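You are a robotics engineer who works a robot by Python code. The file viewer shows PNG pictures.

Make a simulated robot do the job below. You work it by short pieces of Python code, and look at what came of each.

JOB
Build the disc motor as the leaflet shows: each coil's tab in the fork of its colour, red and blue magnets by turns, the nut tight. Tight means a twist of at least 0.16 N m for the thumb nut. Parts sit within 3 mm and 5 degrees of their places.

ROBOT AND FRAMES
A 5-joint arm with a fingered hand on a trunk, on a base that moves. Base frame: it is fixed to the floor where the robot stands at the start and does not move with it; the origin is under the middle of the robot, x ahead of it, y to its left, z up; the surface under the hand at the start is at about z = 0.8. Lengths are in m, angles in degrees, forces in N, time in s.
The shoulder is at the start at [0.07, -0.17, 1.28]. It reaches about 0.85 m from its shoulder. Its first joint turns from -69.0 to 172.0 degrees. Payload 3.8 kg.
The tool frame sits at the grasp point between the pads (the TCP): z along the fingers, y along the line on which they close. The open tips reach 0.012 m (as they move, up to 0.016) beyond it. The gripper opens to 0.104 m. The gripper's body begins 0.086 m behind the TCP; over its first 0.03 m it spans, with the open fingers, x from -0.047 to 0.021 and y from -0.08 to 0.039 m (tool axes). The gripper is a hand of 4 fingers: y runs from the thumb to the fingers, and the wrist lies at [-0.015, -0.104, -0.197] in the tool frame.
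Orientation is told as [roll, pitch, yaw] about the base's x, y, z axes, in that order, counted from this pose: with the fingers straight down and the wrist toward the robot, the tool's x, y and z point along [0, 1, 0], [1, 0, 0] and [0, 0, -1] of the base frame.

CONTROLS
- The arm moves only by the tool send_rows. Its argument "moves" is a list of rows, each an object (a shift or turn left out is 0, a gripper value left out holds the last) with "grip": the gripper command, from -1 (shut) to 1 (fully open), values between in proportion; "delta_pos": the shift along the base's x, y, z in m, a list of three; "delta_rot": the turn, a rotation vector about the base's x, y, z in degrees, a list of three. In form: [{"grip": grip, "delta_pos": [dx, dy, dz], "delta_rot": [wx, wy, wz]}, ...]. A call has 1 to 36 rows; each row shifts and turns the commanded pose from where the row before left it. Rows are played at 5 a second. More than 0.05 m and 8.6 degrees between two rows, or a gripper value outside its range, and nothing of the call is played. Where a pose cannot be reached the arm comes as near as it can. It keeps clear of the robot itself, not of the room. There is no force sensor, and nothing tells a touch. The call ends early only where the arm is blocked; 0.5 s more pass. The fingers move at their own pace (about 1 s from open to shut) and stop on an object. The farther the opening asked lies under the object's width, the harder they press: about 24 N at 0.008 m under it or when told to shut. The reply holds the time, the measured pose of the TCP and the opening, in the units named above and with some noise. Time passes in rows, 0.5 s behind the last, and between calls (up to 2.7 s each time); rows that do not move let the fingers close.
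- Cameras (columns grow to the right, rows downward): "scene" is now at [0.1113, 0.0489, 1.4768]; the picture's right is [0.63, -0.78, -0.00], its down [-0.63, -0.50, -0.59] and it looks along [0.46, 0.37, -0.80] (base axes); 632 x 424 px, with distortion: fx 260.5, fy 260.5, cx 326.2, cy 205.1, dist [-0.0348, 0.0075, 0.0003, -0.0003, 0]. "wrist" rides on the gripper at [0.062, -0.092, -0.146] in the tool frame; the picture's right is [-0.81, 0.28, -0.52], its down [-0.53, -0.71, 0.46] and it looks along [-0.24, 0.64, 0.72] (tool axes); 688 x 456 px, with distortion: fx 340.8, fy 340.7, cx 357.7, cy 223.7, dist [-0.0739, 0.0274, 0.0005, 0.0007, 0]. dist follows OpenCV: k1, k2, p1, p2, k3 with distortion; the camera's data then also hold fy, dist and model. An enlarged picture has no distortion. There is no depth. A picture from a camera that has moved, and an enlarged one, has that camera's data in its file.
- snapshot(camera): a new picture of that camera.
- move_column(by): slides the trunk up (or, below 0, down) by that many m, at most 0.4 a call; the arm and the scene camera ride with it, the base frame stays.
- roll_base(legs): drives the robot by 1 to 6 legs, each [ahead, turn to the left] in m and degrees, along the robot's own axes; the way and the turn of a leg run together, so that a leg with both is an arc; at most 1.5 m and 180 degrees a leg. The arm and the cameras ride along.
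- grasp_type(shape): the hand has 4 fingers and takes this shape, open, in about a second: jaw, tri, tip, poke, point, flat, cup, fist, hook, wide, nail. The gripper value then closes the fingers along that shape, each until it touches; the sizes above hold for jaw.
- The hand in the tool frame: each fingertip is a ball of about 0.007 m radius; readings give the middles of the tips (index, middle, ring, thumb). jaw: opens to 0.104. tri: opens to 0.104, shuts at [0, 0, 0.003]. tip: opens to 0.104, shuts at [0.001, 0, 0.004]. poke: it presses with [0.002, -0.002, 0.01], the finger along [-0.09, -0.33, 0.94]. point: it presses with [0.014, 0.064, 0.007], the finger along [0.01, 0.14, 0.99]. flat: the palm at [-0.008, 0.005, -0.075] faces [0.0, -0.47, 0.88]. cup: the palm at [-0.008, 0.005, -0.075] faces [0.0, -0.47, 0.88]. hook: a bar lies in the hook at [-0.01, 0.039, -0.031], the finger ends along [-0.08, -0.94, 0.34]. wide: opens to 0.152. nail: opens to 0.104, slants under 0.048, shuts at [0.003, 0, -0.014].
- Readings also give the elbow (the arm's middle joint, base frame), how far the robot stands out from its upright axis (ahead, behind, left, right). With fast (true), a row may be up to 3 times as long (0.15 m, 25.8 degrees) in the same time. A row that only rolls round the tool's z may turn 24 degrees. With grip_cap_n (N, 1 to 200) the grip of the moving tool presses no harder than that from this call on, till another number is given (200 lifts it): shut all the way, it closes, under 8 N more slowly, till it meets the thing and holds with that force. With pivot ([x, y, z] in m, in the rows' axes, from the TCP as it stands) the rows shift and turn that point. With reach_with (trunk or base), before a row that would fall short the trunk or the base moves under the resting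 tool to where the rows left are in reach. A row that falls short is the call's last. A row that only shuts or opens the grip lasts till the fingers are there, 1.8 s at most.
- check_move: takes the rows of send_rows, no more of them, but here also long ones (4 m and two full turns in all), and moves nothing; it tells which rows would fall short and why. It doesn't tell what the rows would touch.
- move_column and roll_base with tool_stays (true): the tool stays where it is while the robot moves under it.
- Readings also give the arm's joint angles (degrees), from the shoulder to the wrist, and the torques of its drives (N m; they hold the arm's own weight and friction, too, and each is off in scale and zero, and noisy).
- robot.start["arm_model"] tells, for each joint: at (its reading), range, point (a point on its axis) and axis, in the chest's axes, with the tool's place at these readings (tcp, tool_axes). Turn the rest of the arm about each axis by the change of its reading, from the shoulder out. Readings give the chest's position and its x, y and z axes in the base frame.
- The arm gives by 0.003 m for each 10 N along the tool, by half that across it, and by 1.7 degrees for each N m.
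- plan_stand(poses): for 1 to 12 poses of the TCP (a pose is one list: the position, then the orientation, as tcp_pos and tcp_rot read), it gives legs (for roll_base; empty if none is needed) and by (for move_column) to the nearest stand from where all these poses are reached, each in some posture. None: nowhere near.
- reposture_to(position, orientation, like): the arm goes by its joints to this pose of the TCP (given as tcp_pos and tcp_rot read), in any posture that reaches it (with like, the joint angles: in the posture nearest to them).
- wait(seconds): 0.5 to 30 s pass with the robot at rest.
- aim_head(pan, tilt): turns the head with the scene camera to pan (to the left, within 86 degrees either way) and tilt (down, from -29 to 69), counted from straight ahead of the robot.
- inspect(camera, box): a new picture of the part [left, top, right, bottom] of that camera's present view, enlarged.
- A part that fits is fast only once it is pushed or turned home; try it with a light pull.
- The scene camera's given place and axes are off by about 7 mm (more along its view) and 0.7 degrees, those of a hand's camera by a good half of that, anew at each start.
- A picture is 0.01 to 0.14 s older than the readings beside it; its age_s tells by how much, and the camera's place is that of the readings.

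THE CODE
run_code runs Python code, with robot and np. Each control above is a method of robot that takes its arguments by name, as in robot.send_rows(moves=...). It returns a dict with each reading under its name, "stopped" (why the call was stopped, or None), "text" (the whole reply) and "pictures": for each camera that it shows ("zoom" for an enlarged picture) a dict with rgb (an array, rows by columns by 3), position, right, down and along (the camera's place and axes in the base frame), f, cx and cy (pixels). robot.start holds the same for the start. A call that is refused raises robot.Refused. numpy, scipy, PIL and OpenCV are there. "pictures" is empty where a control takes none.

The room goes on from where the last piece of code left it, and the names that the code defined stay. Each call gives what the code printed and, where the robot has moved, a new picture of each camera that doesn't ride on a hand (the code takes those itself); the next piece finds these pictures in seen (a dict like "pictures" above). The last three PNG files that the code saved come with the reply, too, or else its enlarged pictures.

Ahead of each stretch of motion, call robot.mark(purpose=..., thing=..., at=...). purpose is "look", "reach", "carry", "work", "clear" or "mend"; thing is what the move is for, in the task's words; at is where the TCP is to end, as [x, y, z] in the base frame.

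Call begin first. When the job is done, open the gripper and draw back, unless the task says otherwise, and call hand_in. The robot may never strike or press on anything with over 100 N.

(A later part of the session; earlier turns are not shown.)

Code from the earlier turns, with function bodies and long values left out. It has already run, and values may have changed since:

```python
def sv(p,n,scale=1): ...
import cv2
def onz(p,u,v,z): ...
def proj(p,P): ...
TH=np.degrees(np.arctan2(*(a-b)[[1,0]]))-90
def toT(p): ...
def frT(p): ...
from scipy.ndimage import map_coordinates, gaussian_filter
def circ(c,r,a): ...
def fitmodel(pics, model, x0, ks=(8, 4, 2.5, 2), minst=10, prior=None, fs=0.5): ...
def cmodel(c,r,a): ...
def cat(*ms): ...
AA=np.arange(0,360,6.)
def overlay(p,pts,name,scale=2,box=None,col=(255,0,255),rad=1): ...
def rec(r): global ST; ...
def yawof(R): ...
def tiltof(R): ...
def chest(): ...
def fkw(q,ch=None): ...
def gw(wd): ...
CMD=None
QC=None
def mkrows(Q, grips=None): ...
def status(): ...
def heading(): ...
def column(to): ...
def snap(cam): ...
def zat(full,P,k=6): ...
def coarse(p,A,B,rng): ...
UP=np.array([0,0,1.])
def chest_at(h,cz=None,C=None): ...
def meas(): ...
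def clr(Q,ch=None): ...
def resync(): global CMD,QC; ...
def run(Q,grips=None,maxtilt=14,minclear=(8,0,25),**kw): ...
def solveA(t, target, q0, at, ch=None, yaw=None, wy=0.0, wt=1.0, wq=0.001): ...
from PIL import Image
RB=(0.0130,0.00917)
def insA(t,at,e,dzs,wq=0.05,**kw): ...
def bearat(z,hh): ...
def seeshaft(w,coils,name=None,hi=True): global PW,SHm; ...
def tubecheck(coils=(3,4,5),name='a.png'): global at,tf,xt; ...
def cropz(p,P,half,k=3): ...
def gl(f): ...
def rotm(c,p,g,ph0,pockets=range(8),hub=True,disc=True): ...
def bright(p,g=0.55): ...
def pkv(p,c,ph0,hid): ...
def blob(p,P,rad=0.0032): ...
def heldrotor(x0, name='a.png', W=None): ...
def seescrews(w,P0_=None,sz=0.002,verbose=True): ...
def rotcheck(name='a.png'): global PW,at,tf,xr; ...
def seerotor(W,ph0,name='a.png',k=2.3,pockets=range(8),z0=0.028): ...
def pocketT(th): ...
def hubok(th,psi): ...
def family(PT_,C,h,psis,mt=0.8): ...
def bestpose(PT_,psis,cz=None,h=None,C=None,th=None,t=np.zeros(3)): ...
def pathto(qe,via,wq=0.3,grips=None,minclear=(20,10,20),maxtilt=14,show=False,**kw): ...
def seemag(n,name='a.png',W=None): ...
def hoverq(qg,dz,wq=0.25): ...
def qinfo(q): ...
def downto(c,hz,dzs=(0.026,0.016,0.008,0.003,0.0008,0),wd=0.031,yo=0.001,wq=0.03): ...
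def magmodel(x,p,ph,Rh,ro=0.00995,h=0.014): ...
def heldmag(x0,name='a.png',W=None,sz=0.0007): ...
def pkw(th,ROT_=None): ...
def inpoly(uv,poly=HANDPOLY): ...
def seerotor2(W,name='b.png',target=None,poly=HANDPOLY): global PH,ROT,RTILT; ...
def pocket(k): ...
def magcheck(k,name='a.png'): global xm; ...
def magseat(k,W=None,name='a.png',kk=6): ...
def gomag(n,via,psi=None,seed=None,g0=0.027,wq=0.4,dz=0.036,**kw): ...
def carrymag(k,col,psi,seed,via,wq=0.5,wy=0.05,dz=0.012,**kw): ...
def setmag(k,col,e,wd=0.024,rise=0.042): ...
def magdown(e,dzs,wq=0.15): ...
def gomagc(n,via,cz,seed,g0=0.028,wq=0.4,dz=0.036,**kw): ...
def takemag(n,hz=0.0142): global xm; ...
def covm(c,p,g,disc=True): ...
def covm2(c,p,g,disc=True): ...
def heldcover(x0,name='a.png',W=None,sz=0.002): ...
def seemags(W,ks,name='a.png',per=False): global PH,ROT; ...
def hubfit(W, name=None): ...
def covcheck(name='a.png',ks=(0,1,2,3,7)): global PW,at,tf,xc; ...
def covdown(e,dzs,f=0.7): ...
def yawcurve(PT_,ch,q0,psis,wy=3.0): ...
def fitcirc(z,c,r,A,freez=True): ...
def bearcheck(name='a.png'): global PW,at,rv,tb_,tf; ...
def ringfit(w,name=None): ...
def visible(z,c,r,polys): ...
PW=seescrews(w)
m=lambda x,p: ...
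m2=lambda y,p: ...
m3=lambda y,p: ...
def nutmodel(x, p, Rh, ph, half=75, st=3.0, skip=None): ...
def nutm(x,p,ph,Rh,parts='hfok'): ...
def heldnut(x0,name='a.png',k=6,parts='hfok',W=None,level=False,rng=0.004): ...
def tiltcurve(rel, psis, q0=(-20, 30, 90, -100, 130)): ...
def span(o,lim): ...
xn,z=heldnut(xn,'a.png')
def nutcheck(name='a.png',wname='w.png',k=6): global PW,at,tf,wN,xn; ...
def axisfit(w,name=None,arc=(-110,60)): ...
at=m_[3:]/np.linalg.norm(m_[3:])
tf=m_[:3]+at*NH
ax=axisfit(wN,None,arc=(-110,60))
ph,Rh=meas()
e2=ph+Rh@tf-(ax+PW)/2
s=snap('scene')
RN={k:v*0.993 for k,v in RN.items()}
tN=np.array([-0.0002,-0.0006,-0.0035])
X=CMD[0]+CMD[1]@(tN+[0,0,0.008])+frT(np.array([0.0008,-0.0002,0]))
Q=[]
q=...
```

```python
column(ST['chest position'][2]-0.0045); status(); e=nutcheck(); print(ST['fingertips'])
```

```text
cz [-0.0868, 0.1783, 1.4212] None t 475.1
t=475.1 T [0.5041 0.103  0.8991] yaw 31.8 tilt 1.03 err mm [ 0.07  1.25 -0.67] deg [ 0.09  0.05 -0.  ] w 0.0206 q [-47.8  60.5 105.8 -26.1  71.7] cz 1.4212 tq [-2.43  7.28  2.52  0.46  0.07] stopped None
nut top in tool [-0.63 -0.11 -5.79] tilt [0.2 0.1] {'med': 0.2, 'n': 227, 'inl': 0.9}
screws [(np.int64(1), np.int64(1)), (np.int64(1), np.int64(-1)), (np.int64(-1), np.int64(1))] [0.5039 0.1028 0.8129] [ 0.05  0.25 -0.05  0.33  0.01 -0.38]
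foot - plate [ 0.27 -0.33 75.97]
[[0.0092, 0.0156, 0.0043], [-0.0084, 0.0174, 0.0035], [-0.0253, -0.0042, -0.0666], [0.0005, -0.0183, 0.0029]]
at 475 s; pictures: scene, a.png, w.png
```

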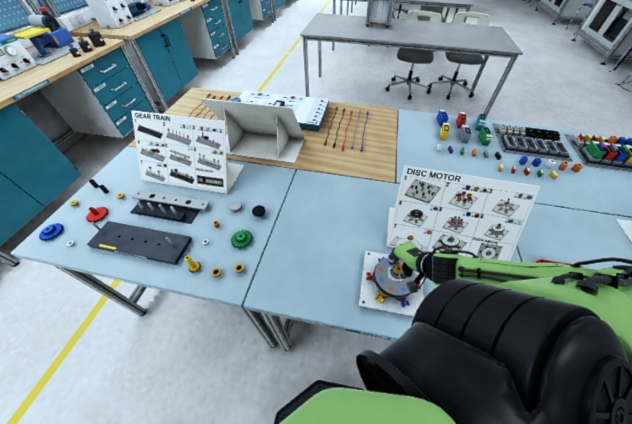

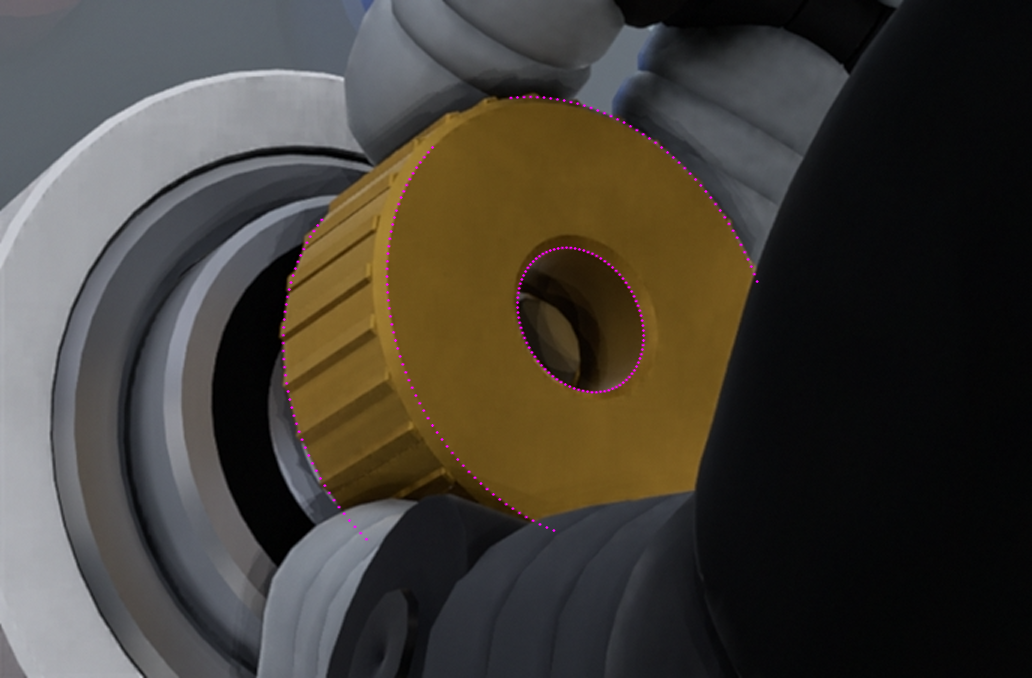

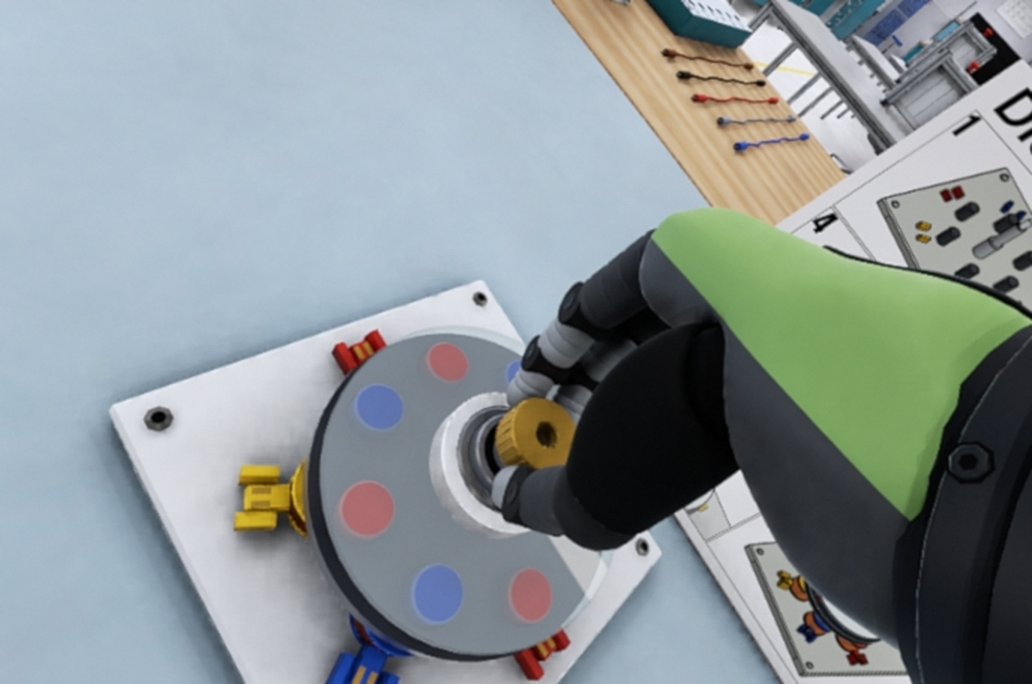

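```python
tG=np.array([-0.0003,-0.0002,0.0035])
def arc(X,y0,y1,q,step=7.8,ch=None,ease=True,dz=0.0,dxy=None):
    L=abs(y1-y0)
    for n in range(1,60):
        k=np.arange(n); v=np.minimum(step,np.minimum(3.5+3.5*k,3.5+3.5*(n-1-k))) if ease else np.full(n,step)
        if v.sum()>=L: break
    s_=np.cumsum(v)/v.sum(); Q=[]
    for s in s_:
        Xs=X+UP*dz*s+(0 if dxy is None else dxy*s)
        q=solveA(tG,Xs,q,[0,0,1],yaw=y0+(y1-y0)*s+TH,wy=3.0,ch=ch); Q.append(q)
    return np.array(Q)
X=CMD[0]+CMD[1]@tG
for dcz in (0,-0.006,-0.012):
    ch=chest_at(heading(),chest()[0][2]+dcz); Qa=arc(X+UP*0.001,50,-76,[-52,66,102,-10,66],ch=ch)
    print(dcz,[ '%d:%.1f'%(round(yawof(fkw(q,ch)[1])-TH),tiltof(fkw(q,ch)[1])) for q in Qa],clr(Qa,ch))
Q=arc(X+UP*0.0015,yawof(CMD[1])-TH,-74,QC); rows,_=mkrows(Q); print(len(rows),robot.check_move(moves=rows)['text'][:200]); print(Q.round(1))
print(robot.snapshot(camera='wrist').keys())
```

```text
0 ['47:3.0', '40:1.8', '32:1.0', '25:0.5', '17:0.2', '10:0.0', '2:0.3', '-5:0.6', '-13:0.9', '-21:1.2', '-28:1.4', '-36:1.6', '-43:1.6', '-51:1.4', '-58:1.0', '-66:0.4', '-73:0.5', '-76:1.0'] [125.  15. 115.]
-0.006 ['47:1.8', '40:0.8', '32:0.3', '25:0.1', '17:0.0', '10:0.0', '2:0.1', '-5:0.3', '-13:0.5', '-21:0.7', '-28:1.0', '-36:1.1', '-43:1.2', '-51:1.0', '-58:0.6', '-66:0.0', '-73:0.8', '-76:1.3'] [125.  15. 116.]
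-0.012 ['47:0.3', '40:0.3', '32:0.5', '25:0.4', '17:0.2', '10:0.0', '2:0.1', '-5:0.1', '-13:0.1', '-21:0.3', '-28:0.5', '-36:0.7', '-43:0.7', '-51:0.6', '-58:0.2', '-66:0.4', '-73:1.2', '-76:1.7'] [124.  15. 116.]
15 every row is in reach
fingertips at the last pose, as now bent (base frame): [[0.435, 0.296, 0.896], [0.421, 0.284, 0.897], [0.395, 0.29, 0.966], [0.405, 0.317, 0.897]]
[[ -47.4   60.1  107.   -29.6   74. ]
 [ -45.8   57.9  108.6  -36.2   77.1]
 [ -43.7   55.2  110.   -43.4   80.1]
 [ -41.4   52.4  111.1  -50.6   82.9]
 [ -38.8   49.7  111.9  -57.5   85.7]
 [ -36.    47.   112.2  -64.3   88.5]
 [ -33.2   44.6  112.2  -70.8   91.6]
 [ -30.3   42.3  111.8  -77.    95. ]
 [ -27.4   40.3  111.   -82.8   98.6]
 [ -24.6   38.5  109.9  -88.4  102.4]
 [ -21.7   36.8  108.5  -93.7  106.5]
 [ -18.8   35.3  106.8  -98.7  110.8]
 [ -15.9   33.9  104.7 -103.4  115.3]
 [ -13.3   32.7  102.6 -107.3  119.5]
 [ -12.1   32.2  101.4 -109.2  121.7]]
dict_keys(['stopped', 'text', 'taken', 'pictures'])
at 475 s; pictures: scene
```

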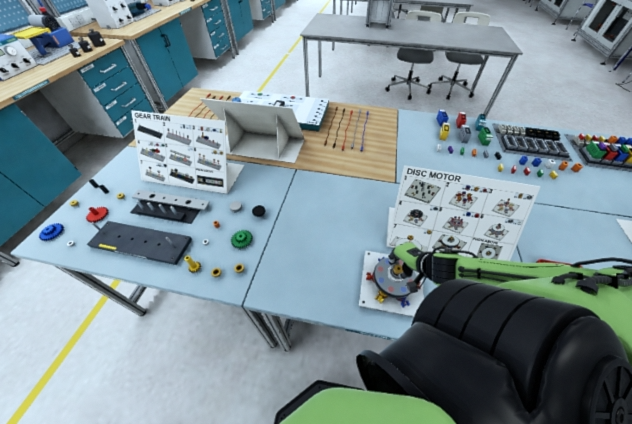

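```python
def nutz(verbose=True,name='a.png'):
    # nut top height on the shaft's axis, and the axis in the tool frame
    global xn,PW,wN,zN
    wN=w=snap('wrist'); ph,Rh=meas(); PW=seescrews(w,verbose=False); x0=np.r_[Rh.T@(PW+UP*NZ[-1]-ph),0,0]
    z=zN=zat(w,PW+UP*(NZ[-1]-0.008),5); d=w['position']-PW; a0=np.degrees(np.arctan2(d[1],d[0]))
    m=lambda x,p: cat(cmodel([x[0],x[1],PW[2]+0.0638],0.02121,a0+np.arange(-120,0,3.)),cmodel([x[0],x[1],PW[2]+0.0696],RB[0],a0+np.arange(-70,10,3.)))
    xr,i1=fitmodel(z,m,PW[:2],ks=(8,4,2)); ax=np.r_[xr,PW[2]]
    dd,_=coarse(z,*cmodel(ax+UP*(NZ[-1]-0.0005),RN['h'],AA),0.003*z['f']/0.19); c=ax+UP*(NZ[-1]-0.0005); c=onz(z,*(proj(z,c)+dd),c[2])
    m2=lambda x,p: cmodel([x[0],x[1],c[2]],x[2],np.arange(0,360,4.))
    xh,i2=fitmodel(z,m2,[c[0],c[1],RN['h']],ks=(6,3,2),minst=6); o=z['position']; r=np.r_[xh[:2],c[2]]-o
    s=((PW+ax)[:2]/2-o[:2])@r[:2]/(r[:2]@r[:2]); P=o+r*s; h=P[2]+0.0005-PW[2]
    tool=Rh.T@((PW+ax)/2+UP*h-ph)
    if verbose: print('nut top %.2f'%(h*1e3),'in tool',(tool*1e3).round(2),'side miss %.2f'%(np.linalg.norm(P[:2]-(PW+ax)[:2]/2)*1e3),'ring-plate',(toT(ax-PW)*1e3).round(2)[:2],i1['inl'],i2['inl'],'plate',toT(PW).round(4))
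    if name: overlay(z,np.vstack([m(xr,z)[0],m2(xh,z)[0]]),name,1.4,rad=0.8)
    NZ.append(h); return h,tool
NZ=[0.092]; nutz(name=None)
robot.mark(purpose='work',thing='thumb nut',at=meas()[0].tolist())
run(Q,[-1]*len(Q),minclear=(20,-30,20),grip_cap_n=10); print(ST['fingertips']); h,tl=nutz()
```

```text
nut top 92.09 in tool [-0.3   0.01 -5.88] side miss 0.34 ring-plate [ 0.45 -0.1 ] 0.96 0.97 plate [0.5039 0.1028 0.8129]
t=478.4 T [0.5062 0.1016 0.9018] yaw -74.0 tilt 0.65 err mm [ 0.23 -1.71  0.82] deg [-0.03  0.16 -0.06] w 0.0197 q [ -11.9   32.1  101.1 -109.2  121.5] cz 1.4212 tq [ 2.52  7.12  3.67 -0.79  0.01] stopped None
[[0.0092, 0.0156, 0.0043], [-0.0097, 0.0168, 0.0043], [-0.0253, -0.0042, -0.0666], [0.0004, -0.0192, 0.0032]]
nut top 91.04 in tool [ 0.42 -0.2  -5.42] side miss 0.54 ring-plate [0.19 0.72] 0.74 0.99 plate [0.5064 0.1016 0.8162]
at 478 s; pictures: scene, a.png
```

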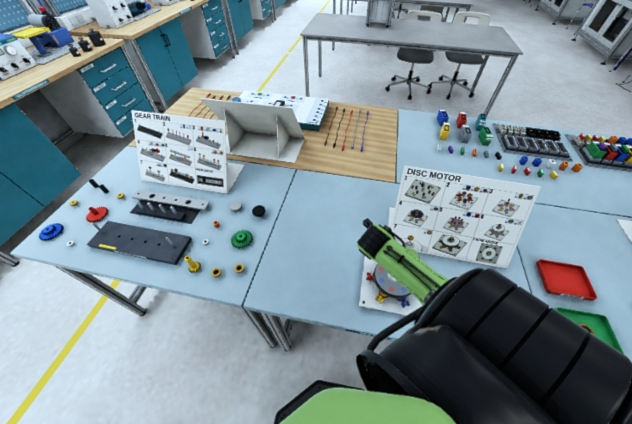

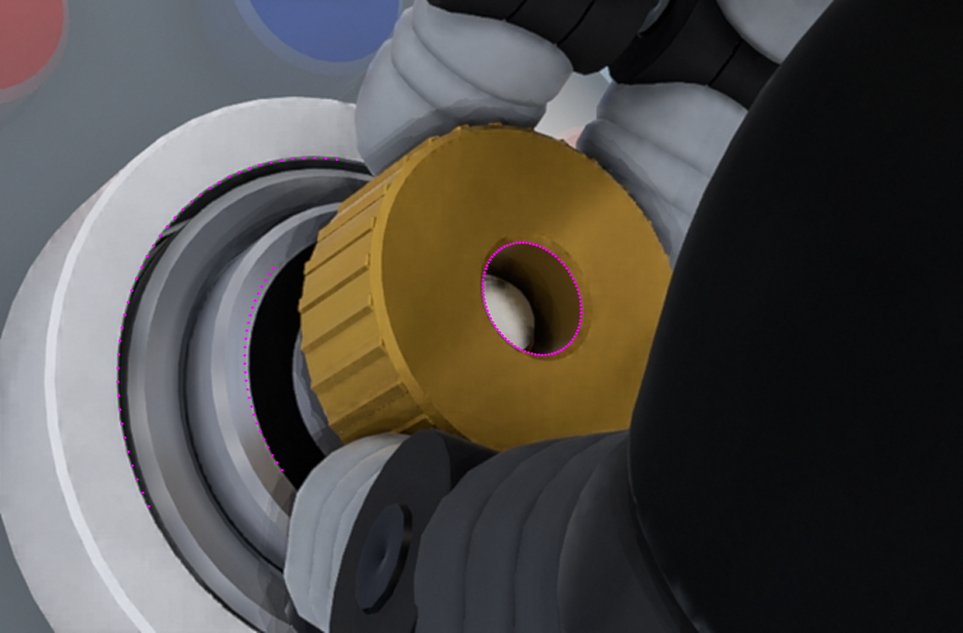

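```python
X=CMD[0]+CMD[1]@tG
def stroke(y1,g,pre=None,dz=0.0,dxy=None,cap=None,step=8.0):
    global CMD,QC
    X=CMD[0]+CMD[1]@tG; Q=arc(X,yawof(CMD[1])-TH,y1,QC,step=step,dz=dz,dxy=dxy)
    assert max(tiltof(fkw(q)[1]) for q in Q)<3.2 and np.abs(np.diff(np.vstack([QC,Q]),axis=0)).max()<12 and clr(Q)[0]>50
    rows,qs=mkrows(Q,[g]*len(Q)); rows=([{'grip':float(g)}] if pre else [])+rows
    return rows,qs[-1]
def play(rows,qend,cap=None):
    global CMD,QC
    t=robot.check_move(moves=rows)['text']; assert 'every row is in reach' in t,t
    r=rec(robot.send_rows(moves=rows,**({} if cap is None else dict(grip_cap_n=cap)))); QC=qend; CMD=fkw(QC); status()
    if r['stopped']: print(r['text']); resync(); raise RuntimeError('stopped')
GO=gw(0.034)
rows,qe=stroke(40,GO,pre=True); print(len(rows)); play(rows,qe); print(ST['fingertips']); h,tl=nutz()
```

```text
17
t=483.1 T [0.5031 0.1018 0.9005] yaw 39.7 tilt 1.53 err mm [-2.2  -1.75 -0.56] deg [-0.39  0.02 -0.31] w 0.0334 q [-49.3  62.4 104.1 -19.3  67.3] cz 1.4212 tq [-0.26  9.16  2.28  0.45  0.03] stopped None
[[0.0094, 0.0241, 0.0045], [-0.0092, 0.024, 0.0042], [-0.0251, -0.0071, -0.0562], [0.0, -0.0251, 0.0038]]
nut top 91.61 in tool [-1.18  1.24 -5.43] side miss 0.14 ring-plate [0.3  0.17] 1.0 0.93 plate [0.5045 0.1016 0.8144]
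at 483 s; pictures: scene, a.png
```

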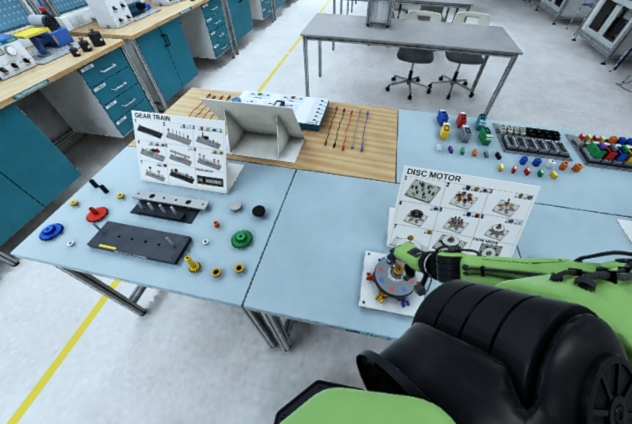

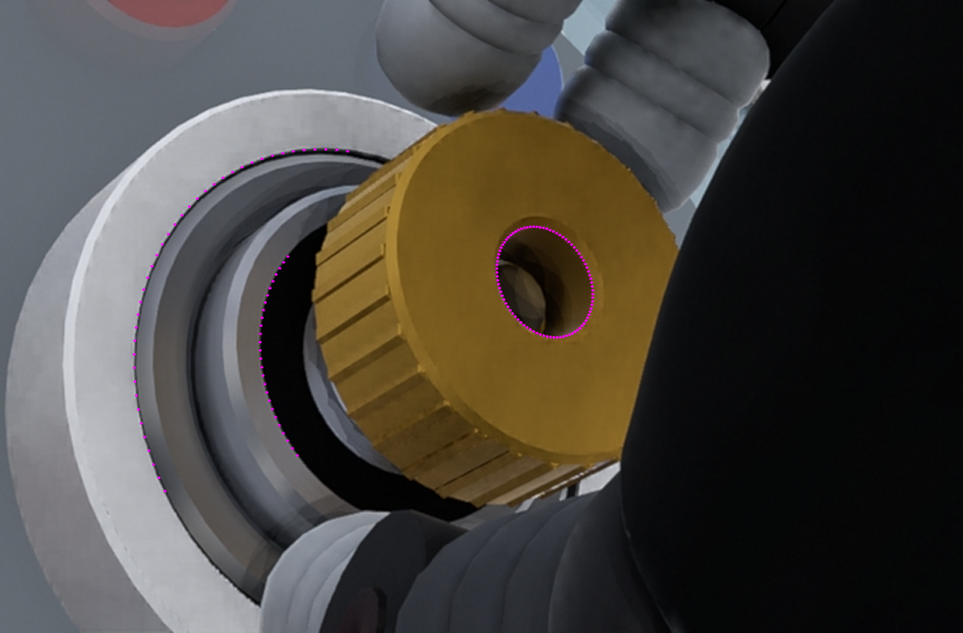

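```python
DAB=np.zeros(3)   # shift from the stroke's start to its end
def cycle(corr=np.zeros(3),dz=0.0,cap=10,y0=40,y1=-76):
    global CMD,QC,DAB
    c0,q0=CMD,QC
    r1,q1=stroke(y1,-1.0,pre=True,dxy=DAB); QC=q1; CMD=fkw(q1)
    r2,q2=stroke(y0,GO,pre=True,dxy=-DAB+corr,dz=dz); CMD,QC=c0,q0
    play(r1+r2,q2,cap=cap); DAB=DAB-corr*0.5
def corrof(tl,gain=0.6):
    Rh=meas()[1]; d=Rh@np.r_[tl[:2]-tG[:2],0]; d[2]=0; return d*gain
for i in range(3):
    cycle(corrof(tl,0.7 if i==0 else 0.5)); h,tl=nutz()
```

```text
t=491.8 T [0.5055 0.1021 0.9004] yaw 39.6 tilt 1.74 err mm [-0.94 -1.68 -0.68] deg [-0.34 -0.04 -0.34] w 0.0347 q [-49.1  62.5 103.8 -19.1  67.3] cz 1.4212 tq [-0.07  9.24  2.01  0.4   0.03] stopped None
nut top 91.07 in tool [ 0.2  -0.37 -4.85] side miss 0.22 ring-plate [0.13 0.04] 1.0 0.92 plate [0.5049 0.1019 0.8142]
t=500.5 T [0.5045 0.1036 0.9003] yaw 39.7 tilt 1.76 err mm [-1.61 -0.19 -0.79] deg [-0.25 -0.03 -0.27] w 0.0339 q [-49.1  62.3 103.9 -19.2  67.1] cz 1.4212 tq [0.43 9.19 2.44 0.42 0.01] stopped None
nut top 90.81 in tool [-0.56  0.02 -4.73] side miss 0.33 ring-plate [ 0.36 -0.08] 1.0 0.91 plate [0.5046 0.1032 0.8142]
t=509.2 T [0.5055 0.1016 0.8987] yaw 39.9 tilt 1.81 err mm [-0.88 -2.35 -2.45] deg [-0.2  -0.05 -0.12] w 0.0339 q [-49.   62.1 103.6 -18.7  66.9] cz 1.4212 tq [-0.34  9.4   2.51  0.43  0.08] stopped None
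nut top 90.48 in tool [-0.46 -0.04 -5.14] side miss 0.15 ring-plate [0.39 0.1 ] 1.0 0.91 plate [0.5054 0.101  0.8133]
at 509 s; pictures: scene, a.png
```

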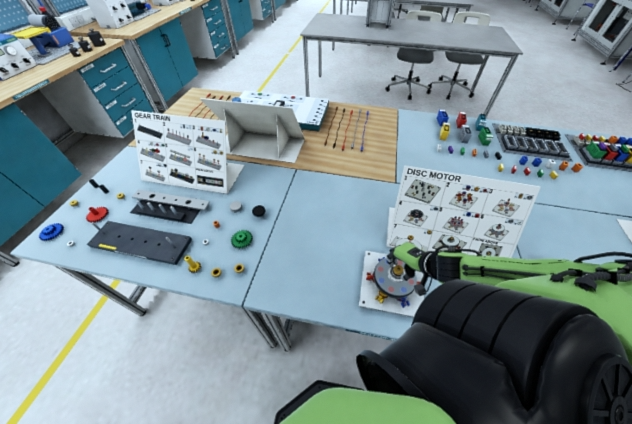

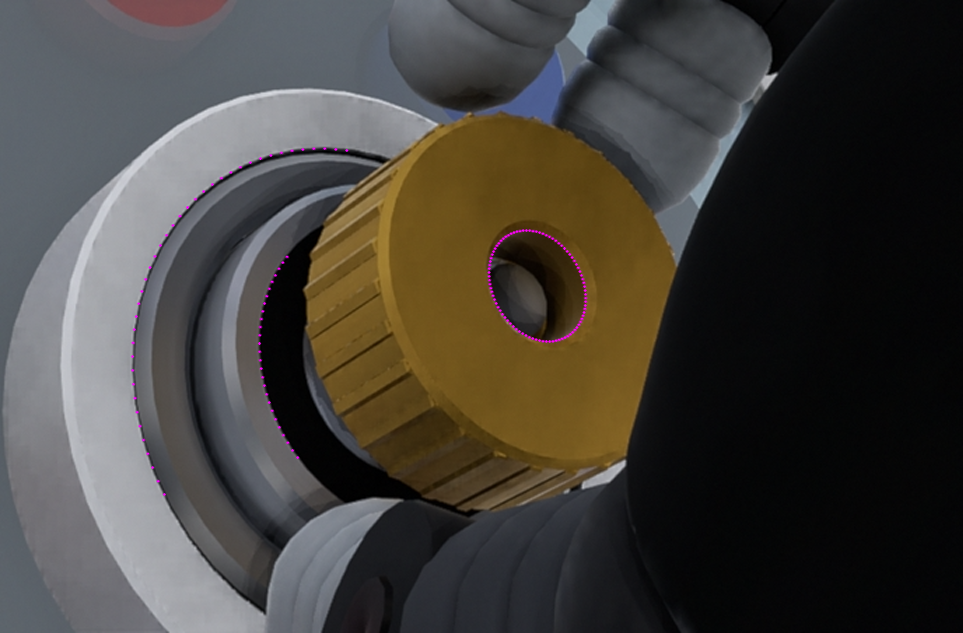

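```python
def unwrap(z,c,r=0.01405,a=(-65,25),d=(0.002,0.0105)):
    dd=z['position']-c; a0=np.degrees(np.arctan2(dd[1],dd[0])); A=np.arange(a0+a[0],a0+a[1],0.25); D_=np.linspace(d[0],d[1],24); im=z['rgb'].astype(float).sum(2); out=[]
    for k in D_:
        uv=proj(z,circ(c-UP*k,r,A)); out.append(map_coordinates(im,[uv[:,1],uv[:,0]],order=1))
    return A,np.array(out)
def ribs(z,c,N=None):
    A,U_=unwrap(z,c); pr=np.log(U_.mean(0)); hp=gaussian_filter(pr,1.5)-gaussian_filter(pr,14); s=np.abs(np.gradient(gaussian_filter(pr,1.5))); s=(s-s.mean())*np.hanning(len(s))
    f=lambda n:(s*np.exp(-1j*n*np.radians(A-TH))).sum()
    if N is None: print([(n,round(abs(f(n))*100,1)) for n in range(18,37)]); return A,U_
    return (-np.degrees(np.angle(f(N)))/N)%(360/N),abs(f(N))
ph,Rh=meas(); xn,z6=heldnut(np.r_[tl,0,0],None,level=True,parts='hfk'); c=ph+Rh@xn[:3]
A,U_=ribs(z6,c); Image.fromarray(cv2.resize(np.clip(U_/U_.max()*255,0,255).astype(np.uint8),(1080,200),interpolation=cv2.INTER_CUBIC)).save('b.png')
def tipdepth(z,c,h0):
    dd=z['position']-c; a0=np.degrees(np.arctan2(dd[1],dd[0])); m=lambda x,p: cmodel(c-UP*x[0],0.0029,a0+180+np.arange(-70,70,3.))
    x,info=fitmodel(bright(z,0.6),m,[h0],ks=(6,3,2),minst=3); return x[0],info,m(x,z)[0]
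d_,info,P_=tipdepth(z6,c,h-0.0867); print(d_*1e3,info); overlay(bright(z6,0.6),P_,'c.png',1.6,rad=0.8)
```

```text
nut top in tool [-0.73  0.06 -4.83] tilt [0.1 0.2] {'med': 0.15, 'n': 191, 'inl': 0.92}
[(18, np.float64(2.3)), (19, np.float64(10.3)), (20, np.float64(26.4)), (21, np.float64(49.9)), (22, np.float64(80.5)), (23, np.float64(116.0)), (24, np.float64(152.7)), (25, np.float64(186.0)), (26, np.float64(210.9)), (27, np.float64(223.8)), (28, np.float64(223.3)), (29, np.float64(211.0)), (30, np.float64(191.4)), (31, np.float64(170.7)), (32, np.float64(154.1)), (33, np.float64(142.4)), (34, np.float64(132.0)), (35, np.float64(118.4)), (36, np.float64(99.9))]
3.698336848461608 {'med': 0.22, 'n': 47, 'inl': 0.87}
at 509 s; pictures: b.png, c.png
```

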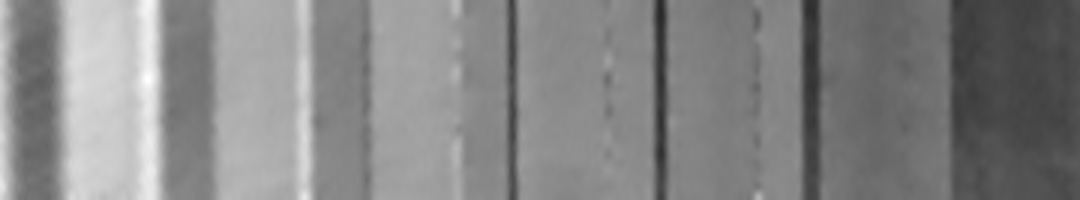

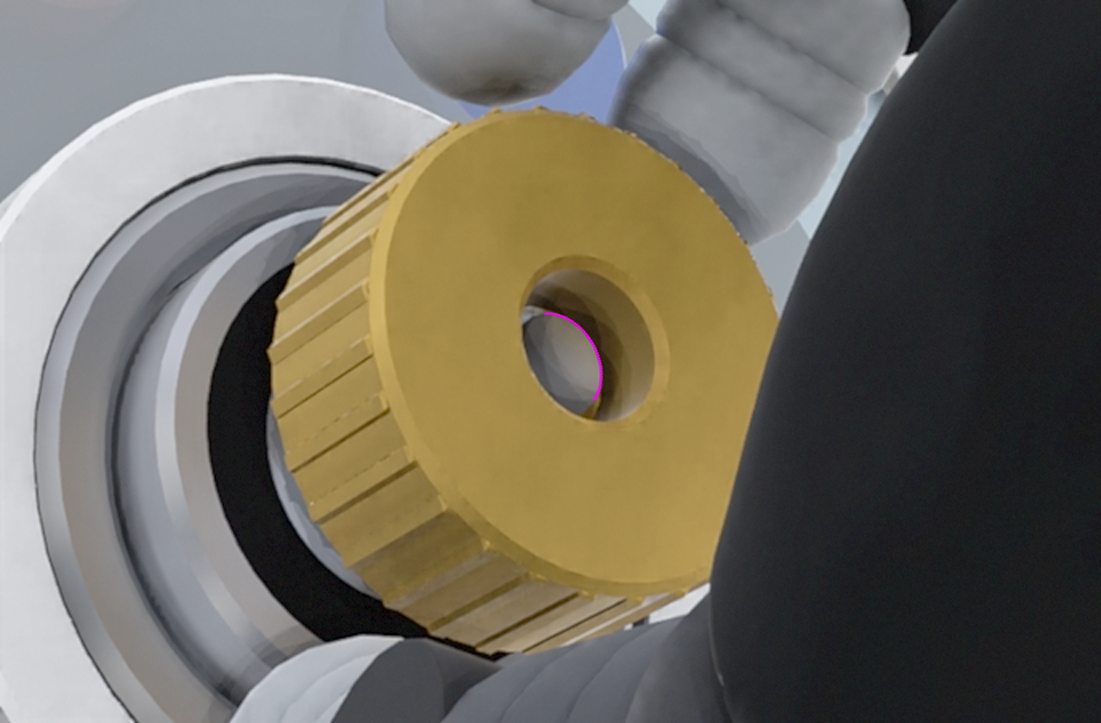

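```python
TD=[d_]
def progress(name='c.png'):
    global h,tl,xn,z6,RP
    h,tl=nutz(name=None); ph,Rh=meas()
    import io,contextlib
    with contextlib.redirect_stdout(io.StringIO()): xn,z6=heldnut(np.r_[tl,0,0],None,level=True,parts='hfk',W=wN)
    c=ph+Rh@xn[:3]; best=None
    for g0 in (TD[-1]-0.0004,TD[-1]):
        d_,info,P_=tipdepth(z6,c,g0)
        if best is None or info['inl']*info['n']>best[1]['inl']*best[1]['n']: best=(d_,info,P_)
    d_,info,P_=best; RP=ribs(z6,c,29); print('   tip depth %.2f (step %.2f)'%(d_*1e3,(TD[-1]-d_)*1e3),info,'rib phase %.1f'%RP[0]); TD.append(d_)
    if name: overlay(bright(z6,0.7),P_,name,1.5,rad=0.7)
    return TD[-2]-TD[-1]
print(ribs(z6,c,29))
for i in range(5):
    cycle(corrof(tl,0.4)); st_=progress()
    if st_<0.00022: break
```

```text
(np.float64(1.4144642838300208), np.float64(2.1102318195745853))
t=517.8 T [0.5065 0.1023 0.8996] yaw 39.8 tilt 1.82 err mm [ 0.03 -1.55 -1.49] deg [-0.12 -0.01 -0.16] w 0.0346 q [-48.9  62.2 103.6 -18.7  67.1] cz 1.4212 tq [-0.32  9.36  2.43  0.39  0.02] stopped None
nut top 90.15 in tool [ 0.24 -1.12 -4.28] side miss 0.26 ring-plate [ 0.5  -0.03] 1.0 0.91 plate [0.5051 0.1017 0.8137]
   tip depth 3.32 (step 0.38) {'med': 0.22, 'n': 47, 'inl': 0.89} rib phase 4.3
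t=526.2 T [0.5039 0.1028 0.8991] yaw 40.0 tilt 1.89 err mm [-2.17 -0.9  -1.98] deg [-0.1  -0.15  0.01] w 0.0339 q [-49.   62.2 103.6 -18.6  66.9] cz 1.4212 tq [-0.18  9.37  2.44  0.45  0.1 ] stopped None
nut top 89.61 in tool [-0.62 -0.25 -4.11] side miss 0.18 ring-plate [0.31 0.07] 1.0 0.9 plate [0.5038 0.1021 0.8136]
   tip depth 2.90 (step 0.41) {'med': 0.18, 'n': 47, 'inl': 0.94} rib phase 3.2
t=534.7 T [0.5054 0.103  0.8995] yaw 39.8 tilt 1.89 err mm [-0.73 -0.65 -1.63] deg [-0.08 -0.14 -0.16] w 0.0344 q [-49.   62.2 103.6 -18.7  67. ] cz 1.4212 tq [0.6  8.71 2.26 0.25 0.09] stopped None
nut top 89.12 in tool [-0.31 -0.68 -3.27] side miss 0.20 ring-plate [0.18 0.06] 1.0 0.9 plate [0.5048 0.1023 0.8136]
   tip depth 2.49 (step 0.41) {'med': 0.19, 'n': 47, 'inl': 0.98} rib phase 1.3
t=543.0 T [0.5037 0.1034 0.9004] yaw 40.0 tilt 1.83 err mm [-2.25 -0.14 -0.71] deg [-0.05 -0.09 -0.02] w 0.036 q [-49.   62.1 103.8 -18.8  66.9] cz 1.4212 tq [0.55 8.97 2.96 0.25 0.13] stopped None
nut top 88.87 in tool [-0.91  0.38 -3.4 ] side miss 0.31 ring-plate [ 0.38 -0.06] 1.0 0.94 plate [0.5043 0.1029 0.815 ]
   tip depth 2.14 (step 0.36) {'med': 0.21, 'n': 47, 'inl': 1.0} rib phase 12.0
t=551.3 T [0.5044 0.1022 0.9   ] yaw 39.9 tilt 1.71 err mm [-1.94 -1.28 -1.05] deg [-0.16  0.01 -0.03] w 0.0349 q [-49.2  62.5 103.9 -18.9  67.3] cz 1.4212 tq [-0.45  9.17  2.76  0.33  0.12] stopped None
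nut top 88.63 in tool [-0.28 -0.09 -2.42] side miss 0.36 ring-plate [ 0.55 -0.12] 1.0 0.99 plate [0.5041 0.1019 0.8138]
   tip depth 1.74 (step 0.39) {'med': 0.2, 'n': 47, 'inl': 1.0} rib phase 4.8
at 551 s; pictures: scene, c.png
```

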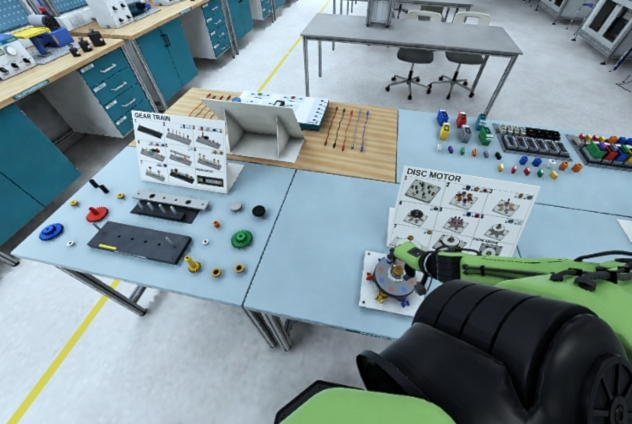

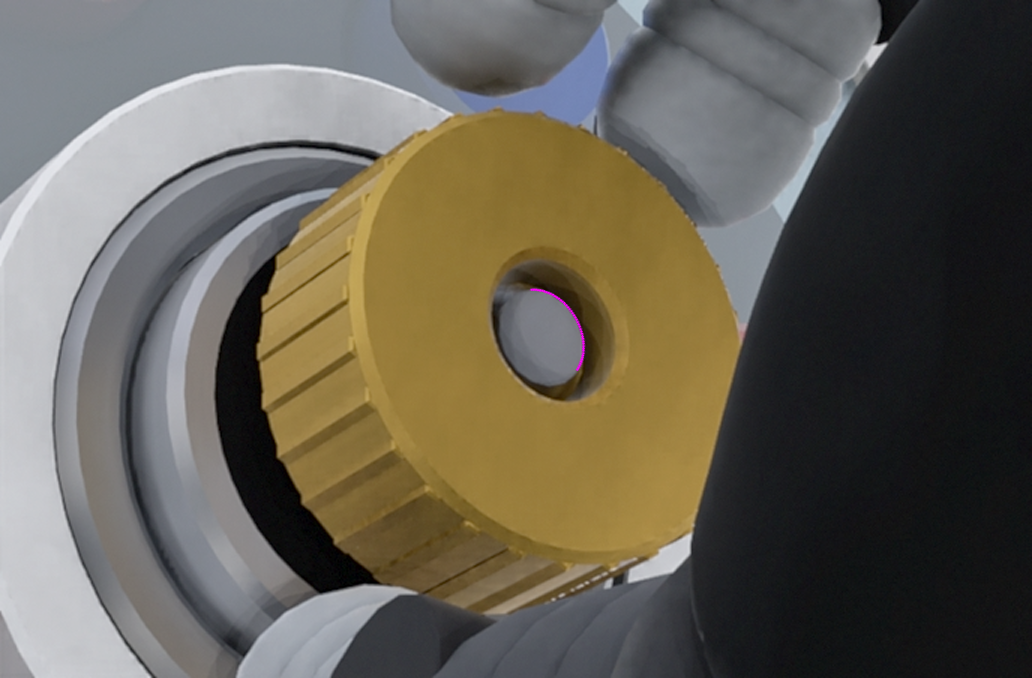

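```python
column(ST['chest position'][2]-0.003); status(); h,tl=nutz(name=None)
for i in range(4):
    cycle(corrof(tl,0.4)); st_=progress()
    if st_<0.00026: break
```

```text
cz [-0.0853, 0.1808, 1.4178] None t 552.1
t=552.1 T [0.5038 0.1032 0.897 ] yaw 39.8 tilt 1.63 err mm [-1.87 -0.23 -0.7 ] deg [ 0.11  0.08 -0.03] w 0.0349 q [-49.3  62.8 104.1 -19.2  67.6] cz 1.4178 tq [-0.59  9.33  2.73  0.4   0.09] stopped None
nut top 88.55 in tool [-0.81 -0.69 -5.77] side miss 0.27 ring-plate [ 0.42 -0.  ] 1.0 0.92 plate [0.5035 0.102  0.8142]
t=561.0 T [0.5042 0.1015 0.8975] yaw 40.2 tilt 1.65 err mm [-1.37 -1.59 -0.37] deg [-0.05 -0.08  0.2 ] w 0.0334 q [-49.4  62.9 103.7 -18.3  67.5] cz 1.4179 tq [0.83 8.72 2.48 0.41 0.01] stopped None
nut top 87.99 in tool [-0.2  -0.3  -5.06] side miss 0.19 ring-plate [0.23 0.05] 1.0 0.97 plate [0.5038 0.1011 0.8146]
   tip depth 1.33 (step 0.41) {'med': 0.22, 'n': 47, 'inl': 0.98} rib phase 5.0
t=569.6 T [0.5059 0.1017 0.8966] yaw 40.0 tilt 1.64 err mm [ 0.44 -1.3  -1.26] deg [0.15 0.07 0.05] w 0.0332 q [-49.5  63.1 103.8 -18.3  68. ] cz 1.4179 tq [-0.07  9.68  2.33  0.44  0.09] stopped None
nut top 87.63 in tool [-0.68 -0.06 -4.47] side miss 0.26 ring-plate [ 0.3  -0.01] 1.0 1.0 plate [0.506  0.101  0.8135]
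   tip depth 0.94 (step 0.39) {'med': 0.24, 'n': 47, 'inl': 0.96} rib phase 6.3
t=578.6 T [0.5052 0.1015 0.8965] yaw 40.1 tilt 1.56 err mm [-0.42 -1.46 -1.42] deg [0.11 0.14 0.09] w 0.0336 q [-49.6  63.1 103.9 -18.4  68. ] cz 1.4179 tq [0.22 8.54 2.53 0.26 0.11] stopped None
nut top 87.46 in tool [-0.73  0.79 -4.42] side miss 0.24 ring-plate [ 0.12 -0.01] 1.0 0.97 plate [0.5061 0.1013 0.8135]
   tip depth 0.90 (step 0.04) {'med': 0.2, 'n': 47, 'inl': 1.0} rib phase 5.5
at 579 s; pictures: scene, c.png
```

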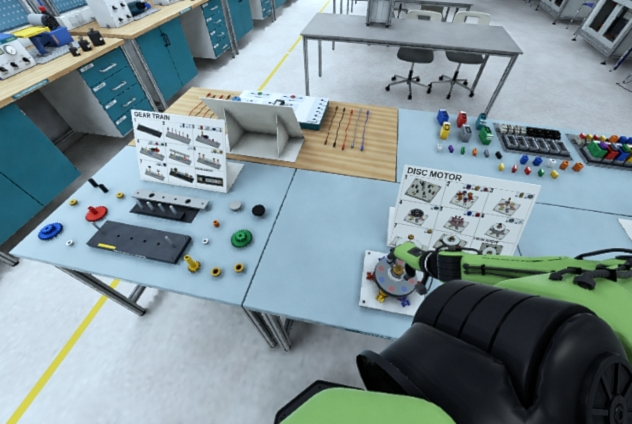

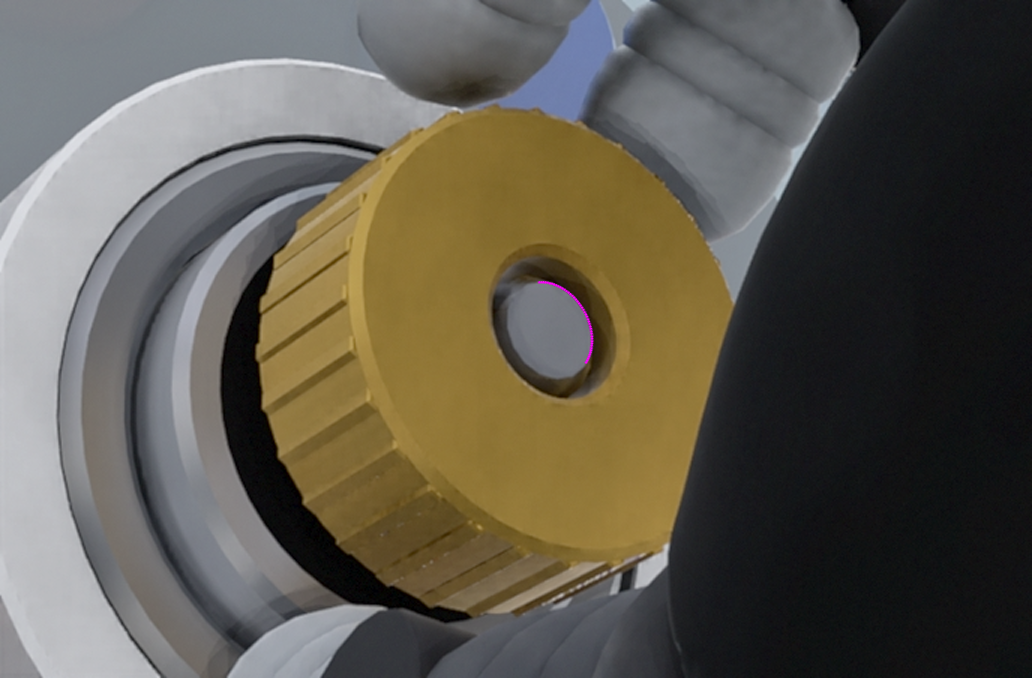

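```python
UW=[]
def ribpic():
    ph,Rh=meas(); c=ph+Rh@xn[:3]; A,U_=unwrap(z6,c,a=(-65,10)); UW.append((A-TH,U_))
def showribs(name='b.png'):
    a0=min(u[0][0] for u in UW); a1=max(u[0][-1] for u in UW); im=np.zeros((len(UW)*26,int((a1-a0)/0.25)+3))
    for i,(A,U_) in enumerate(UW): k=int(round((A[0]-a0)/0.25)); im[i*26:i*26+24,k:k+len(A)]=U_/np.percentile(U_,98)*230
    Image.fromarray(cv2.resize(np.clip(im,0,255).astype(np.uint8),None,fx=1100/im.shape[1],fy=3,interpolation=cv2.INTER_CUBIC)).save(name)
ribpic()
robot.mark(purpose='work',thing='thumb nut',at=meas()[0].tolist())
def twist(y1,pre=False,cap=200):
    rows,qe=stroke(y1,-1.0,pre=pre,dxy=DAB*abs(y1-(yawof(CMD[1])-TH))/116,step=4.0); play(rows,qe,cap=cap); print(ST['fingertips']); progress(); ribpic(); showribs()
twist(30,pre=True)
```

```text
t=580.6 T [0.5048 0.1029 0.8976] yaw 30.3 tilt 0.65 err mm [-0.29 -0.58  0.64] deg [0.05 0.   0.3 ] w 0.0184 q [-47.9  60.5 106.6 -27.8  72.9] cz 1.4168 tq [-0.24  9.33  1.96 -0.27  0.1 ] stopped None
[[0.0084, 0.0149, 0.0029], [-0.0088, 0.0182, 0.0047], [-0.0252, -0.0055, -0.065], [-0.0034, -0.0175, 0.0017]]
nut top 87.53 in tool [-1.73  0.84 -4.72] side miss 0.24 ring-plate [ 0.09 -0.03] 0.98 0.97 plate [0.5063 0.1019 0.8148]
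   tip depth 0.90 (step -0.00) {'med': 0.24, 'n': 47, 'inl': 0.89} rib phase 5.4
at 581 s; pictures: scene, c.png, b.png
```

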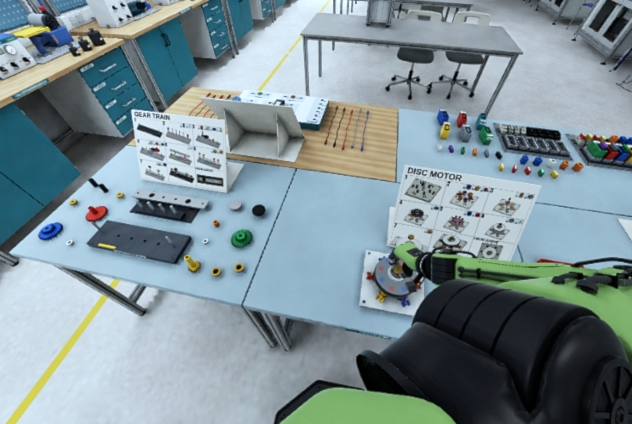

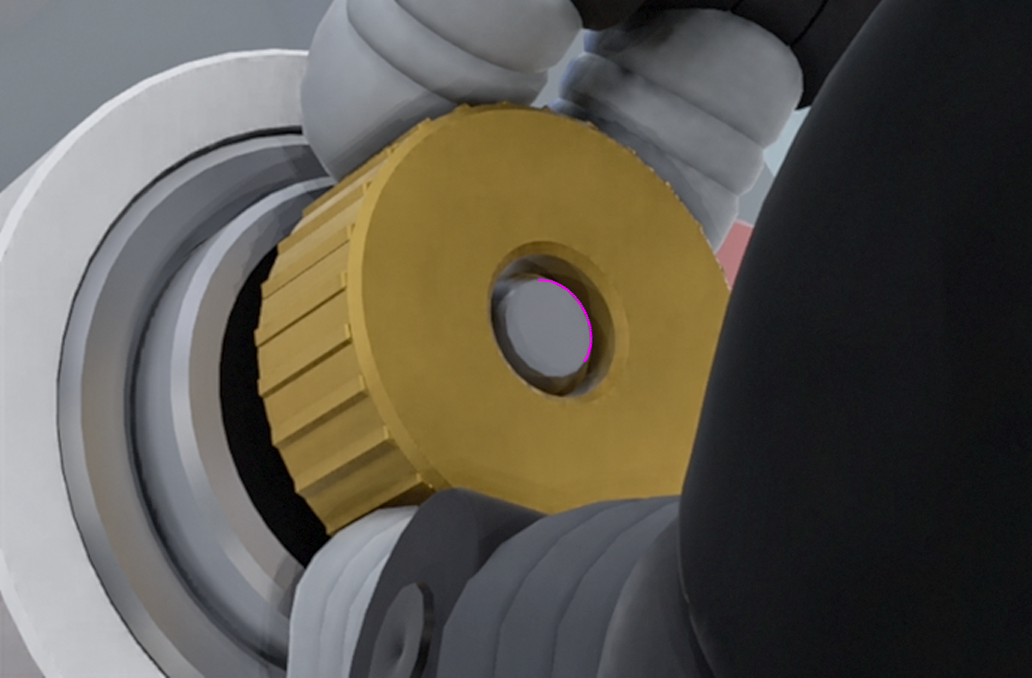

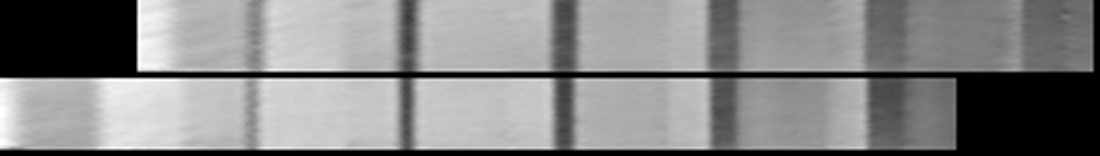

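```python
twist(18)
```

```text
t=581.9 T [0.5033 0.1061 0.8978] yaw 18.7 tilt 0.22 err mm [-2.47  1.68 -1.5 ] deg [0.17 0.21 0.67] w 0.0177 q [-45.4  57.1 109.6 -38.9  78.5] cz 1.4192 tq [-1.24  9.57  0.55 -1.29  0.11] stopped None
[[0.0085, 0.014, 0.0037], [-0.0088, 0.0182, 0.0047], [-0.025, -0.0044, -0.0656], [0.0035, -0.0157, 0.002]]
nut top 87.82 in tool [-3.25  0.61 -4.02] side miss 0.23 ring-plate [ 0.46 -0.02] 0.95 0.97 plate [0.5047 0.1032 0.8139]
   tip depth 0.87 (step 0.02) {'med': 0.23, 'n': 47, 'inl': 1.0} rib phase 0.6
at 582 s; pictures: scene, c.png, b.png
```

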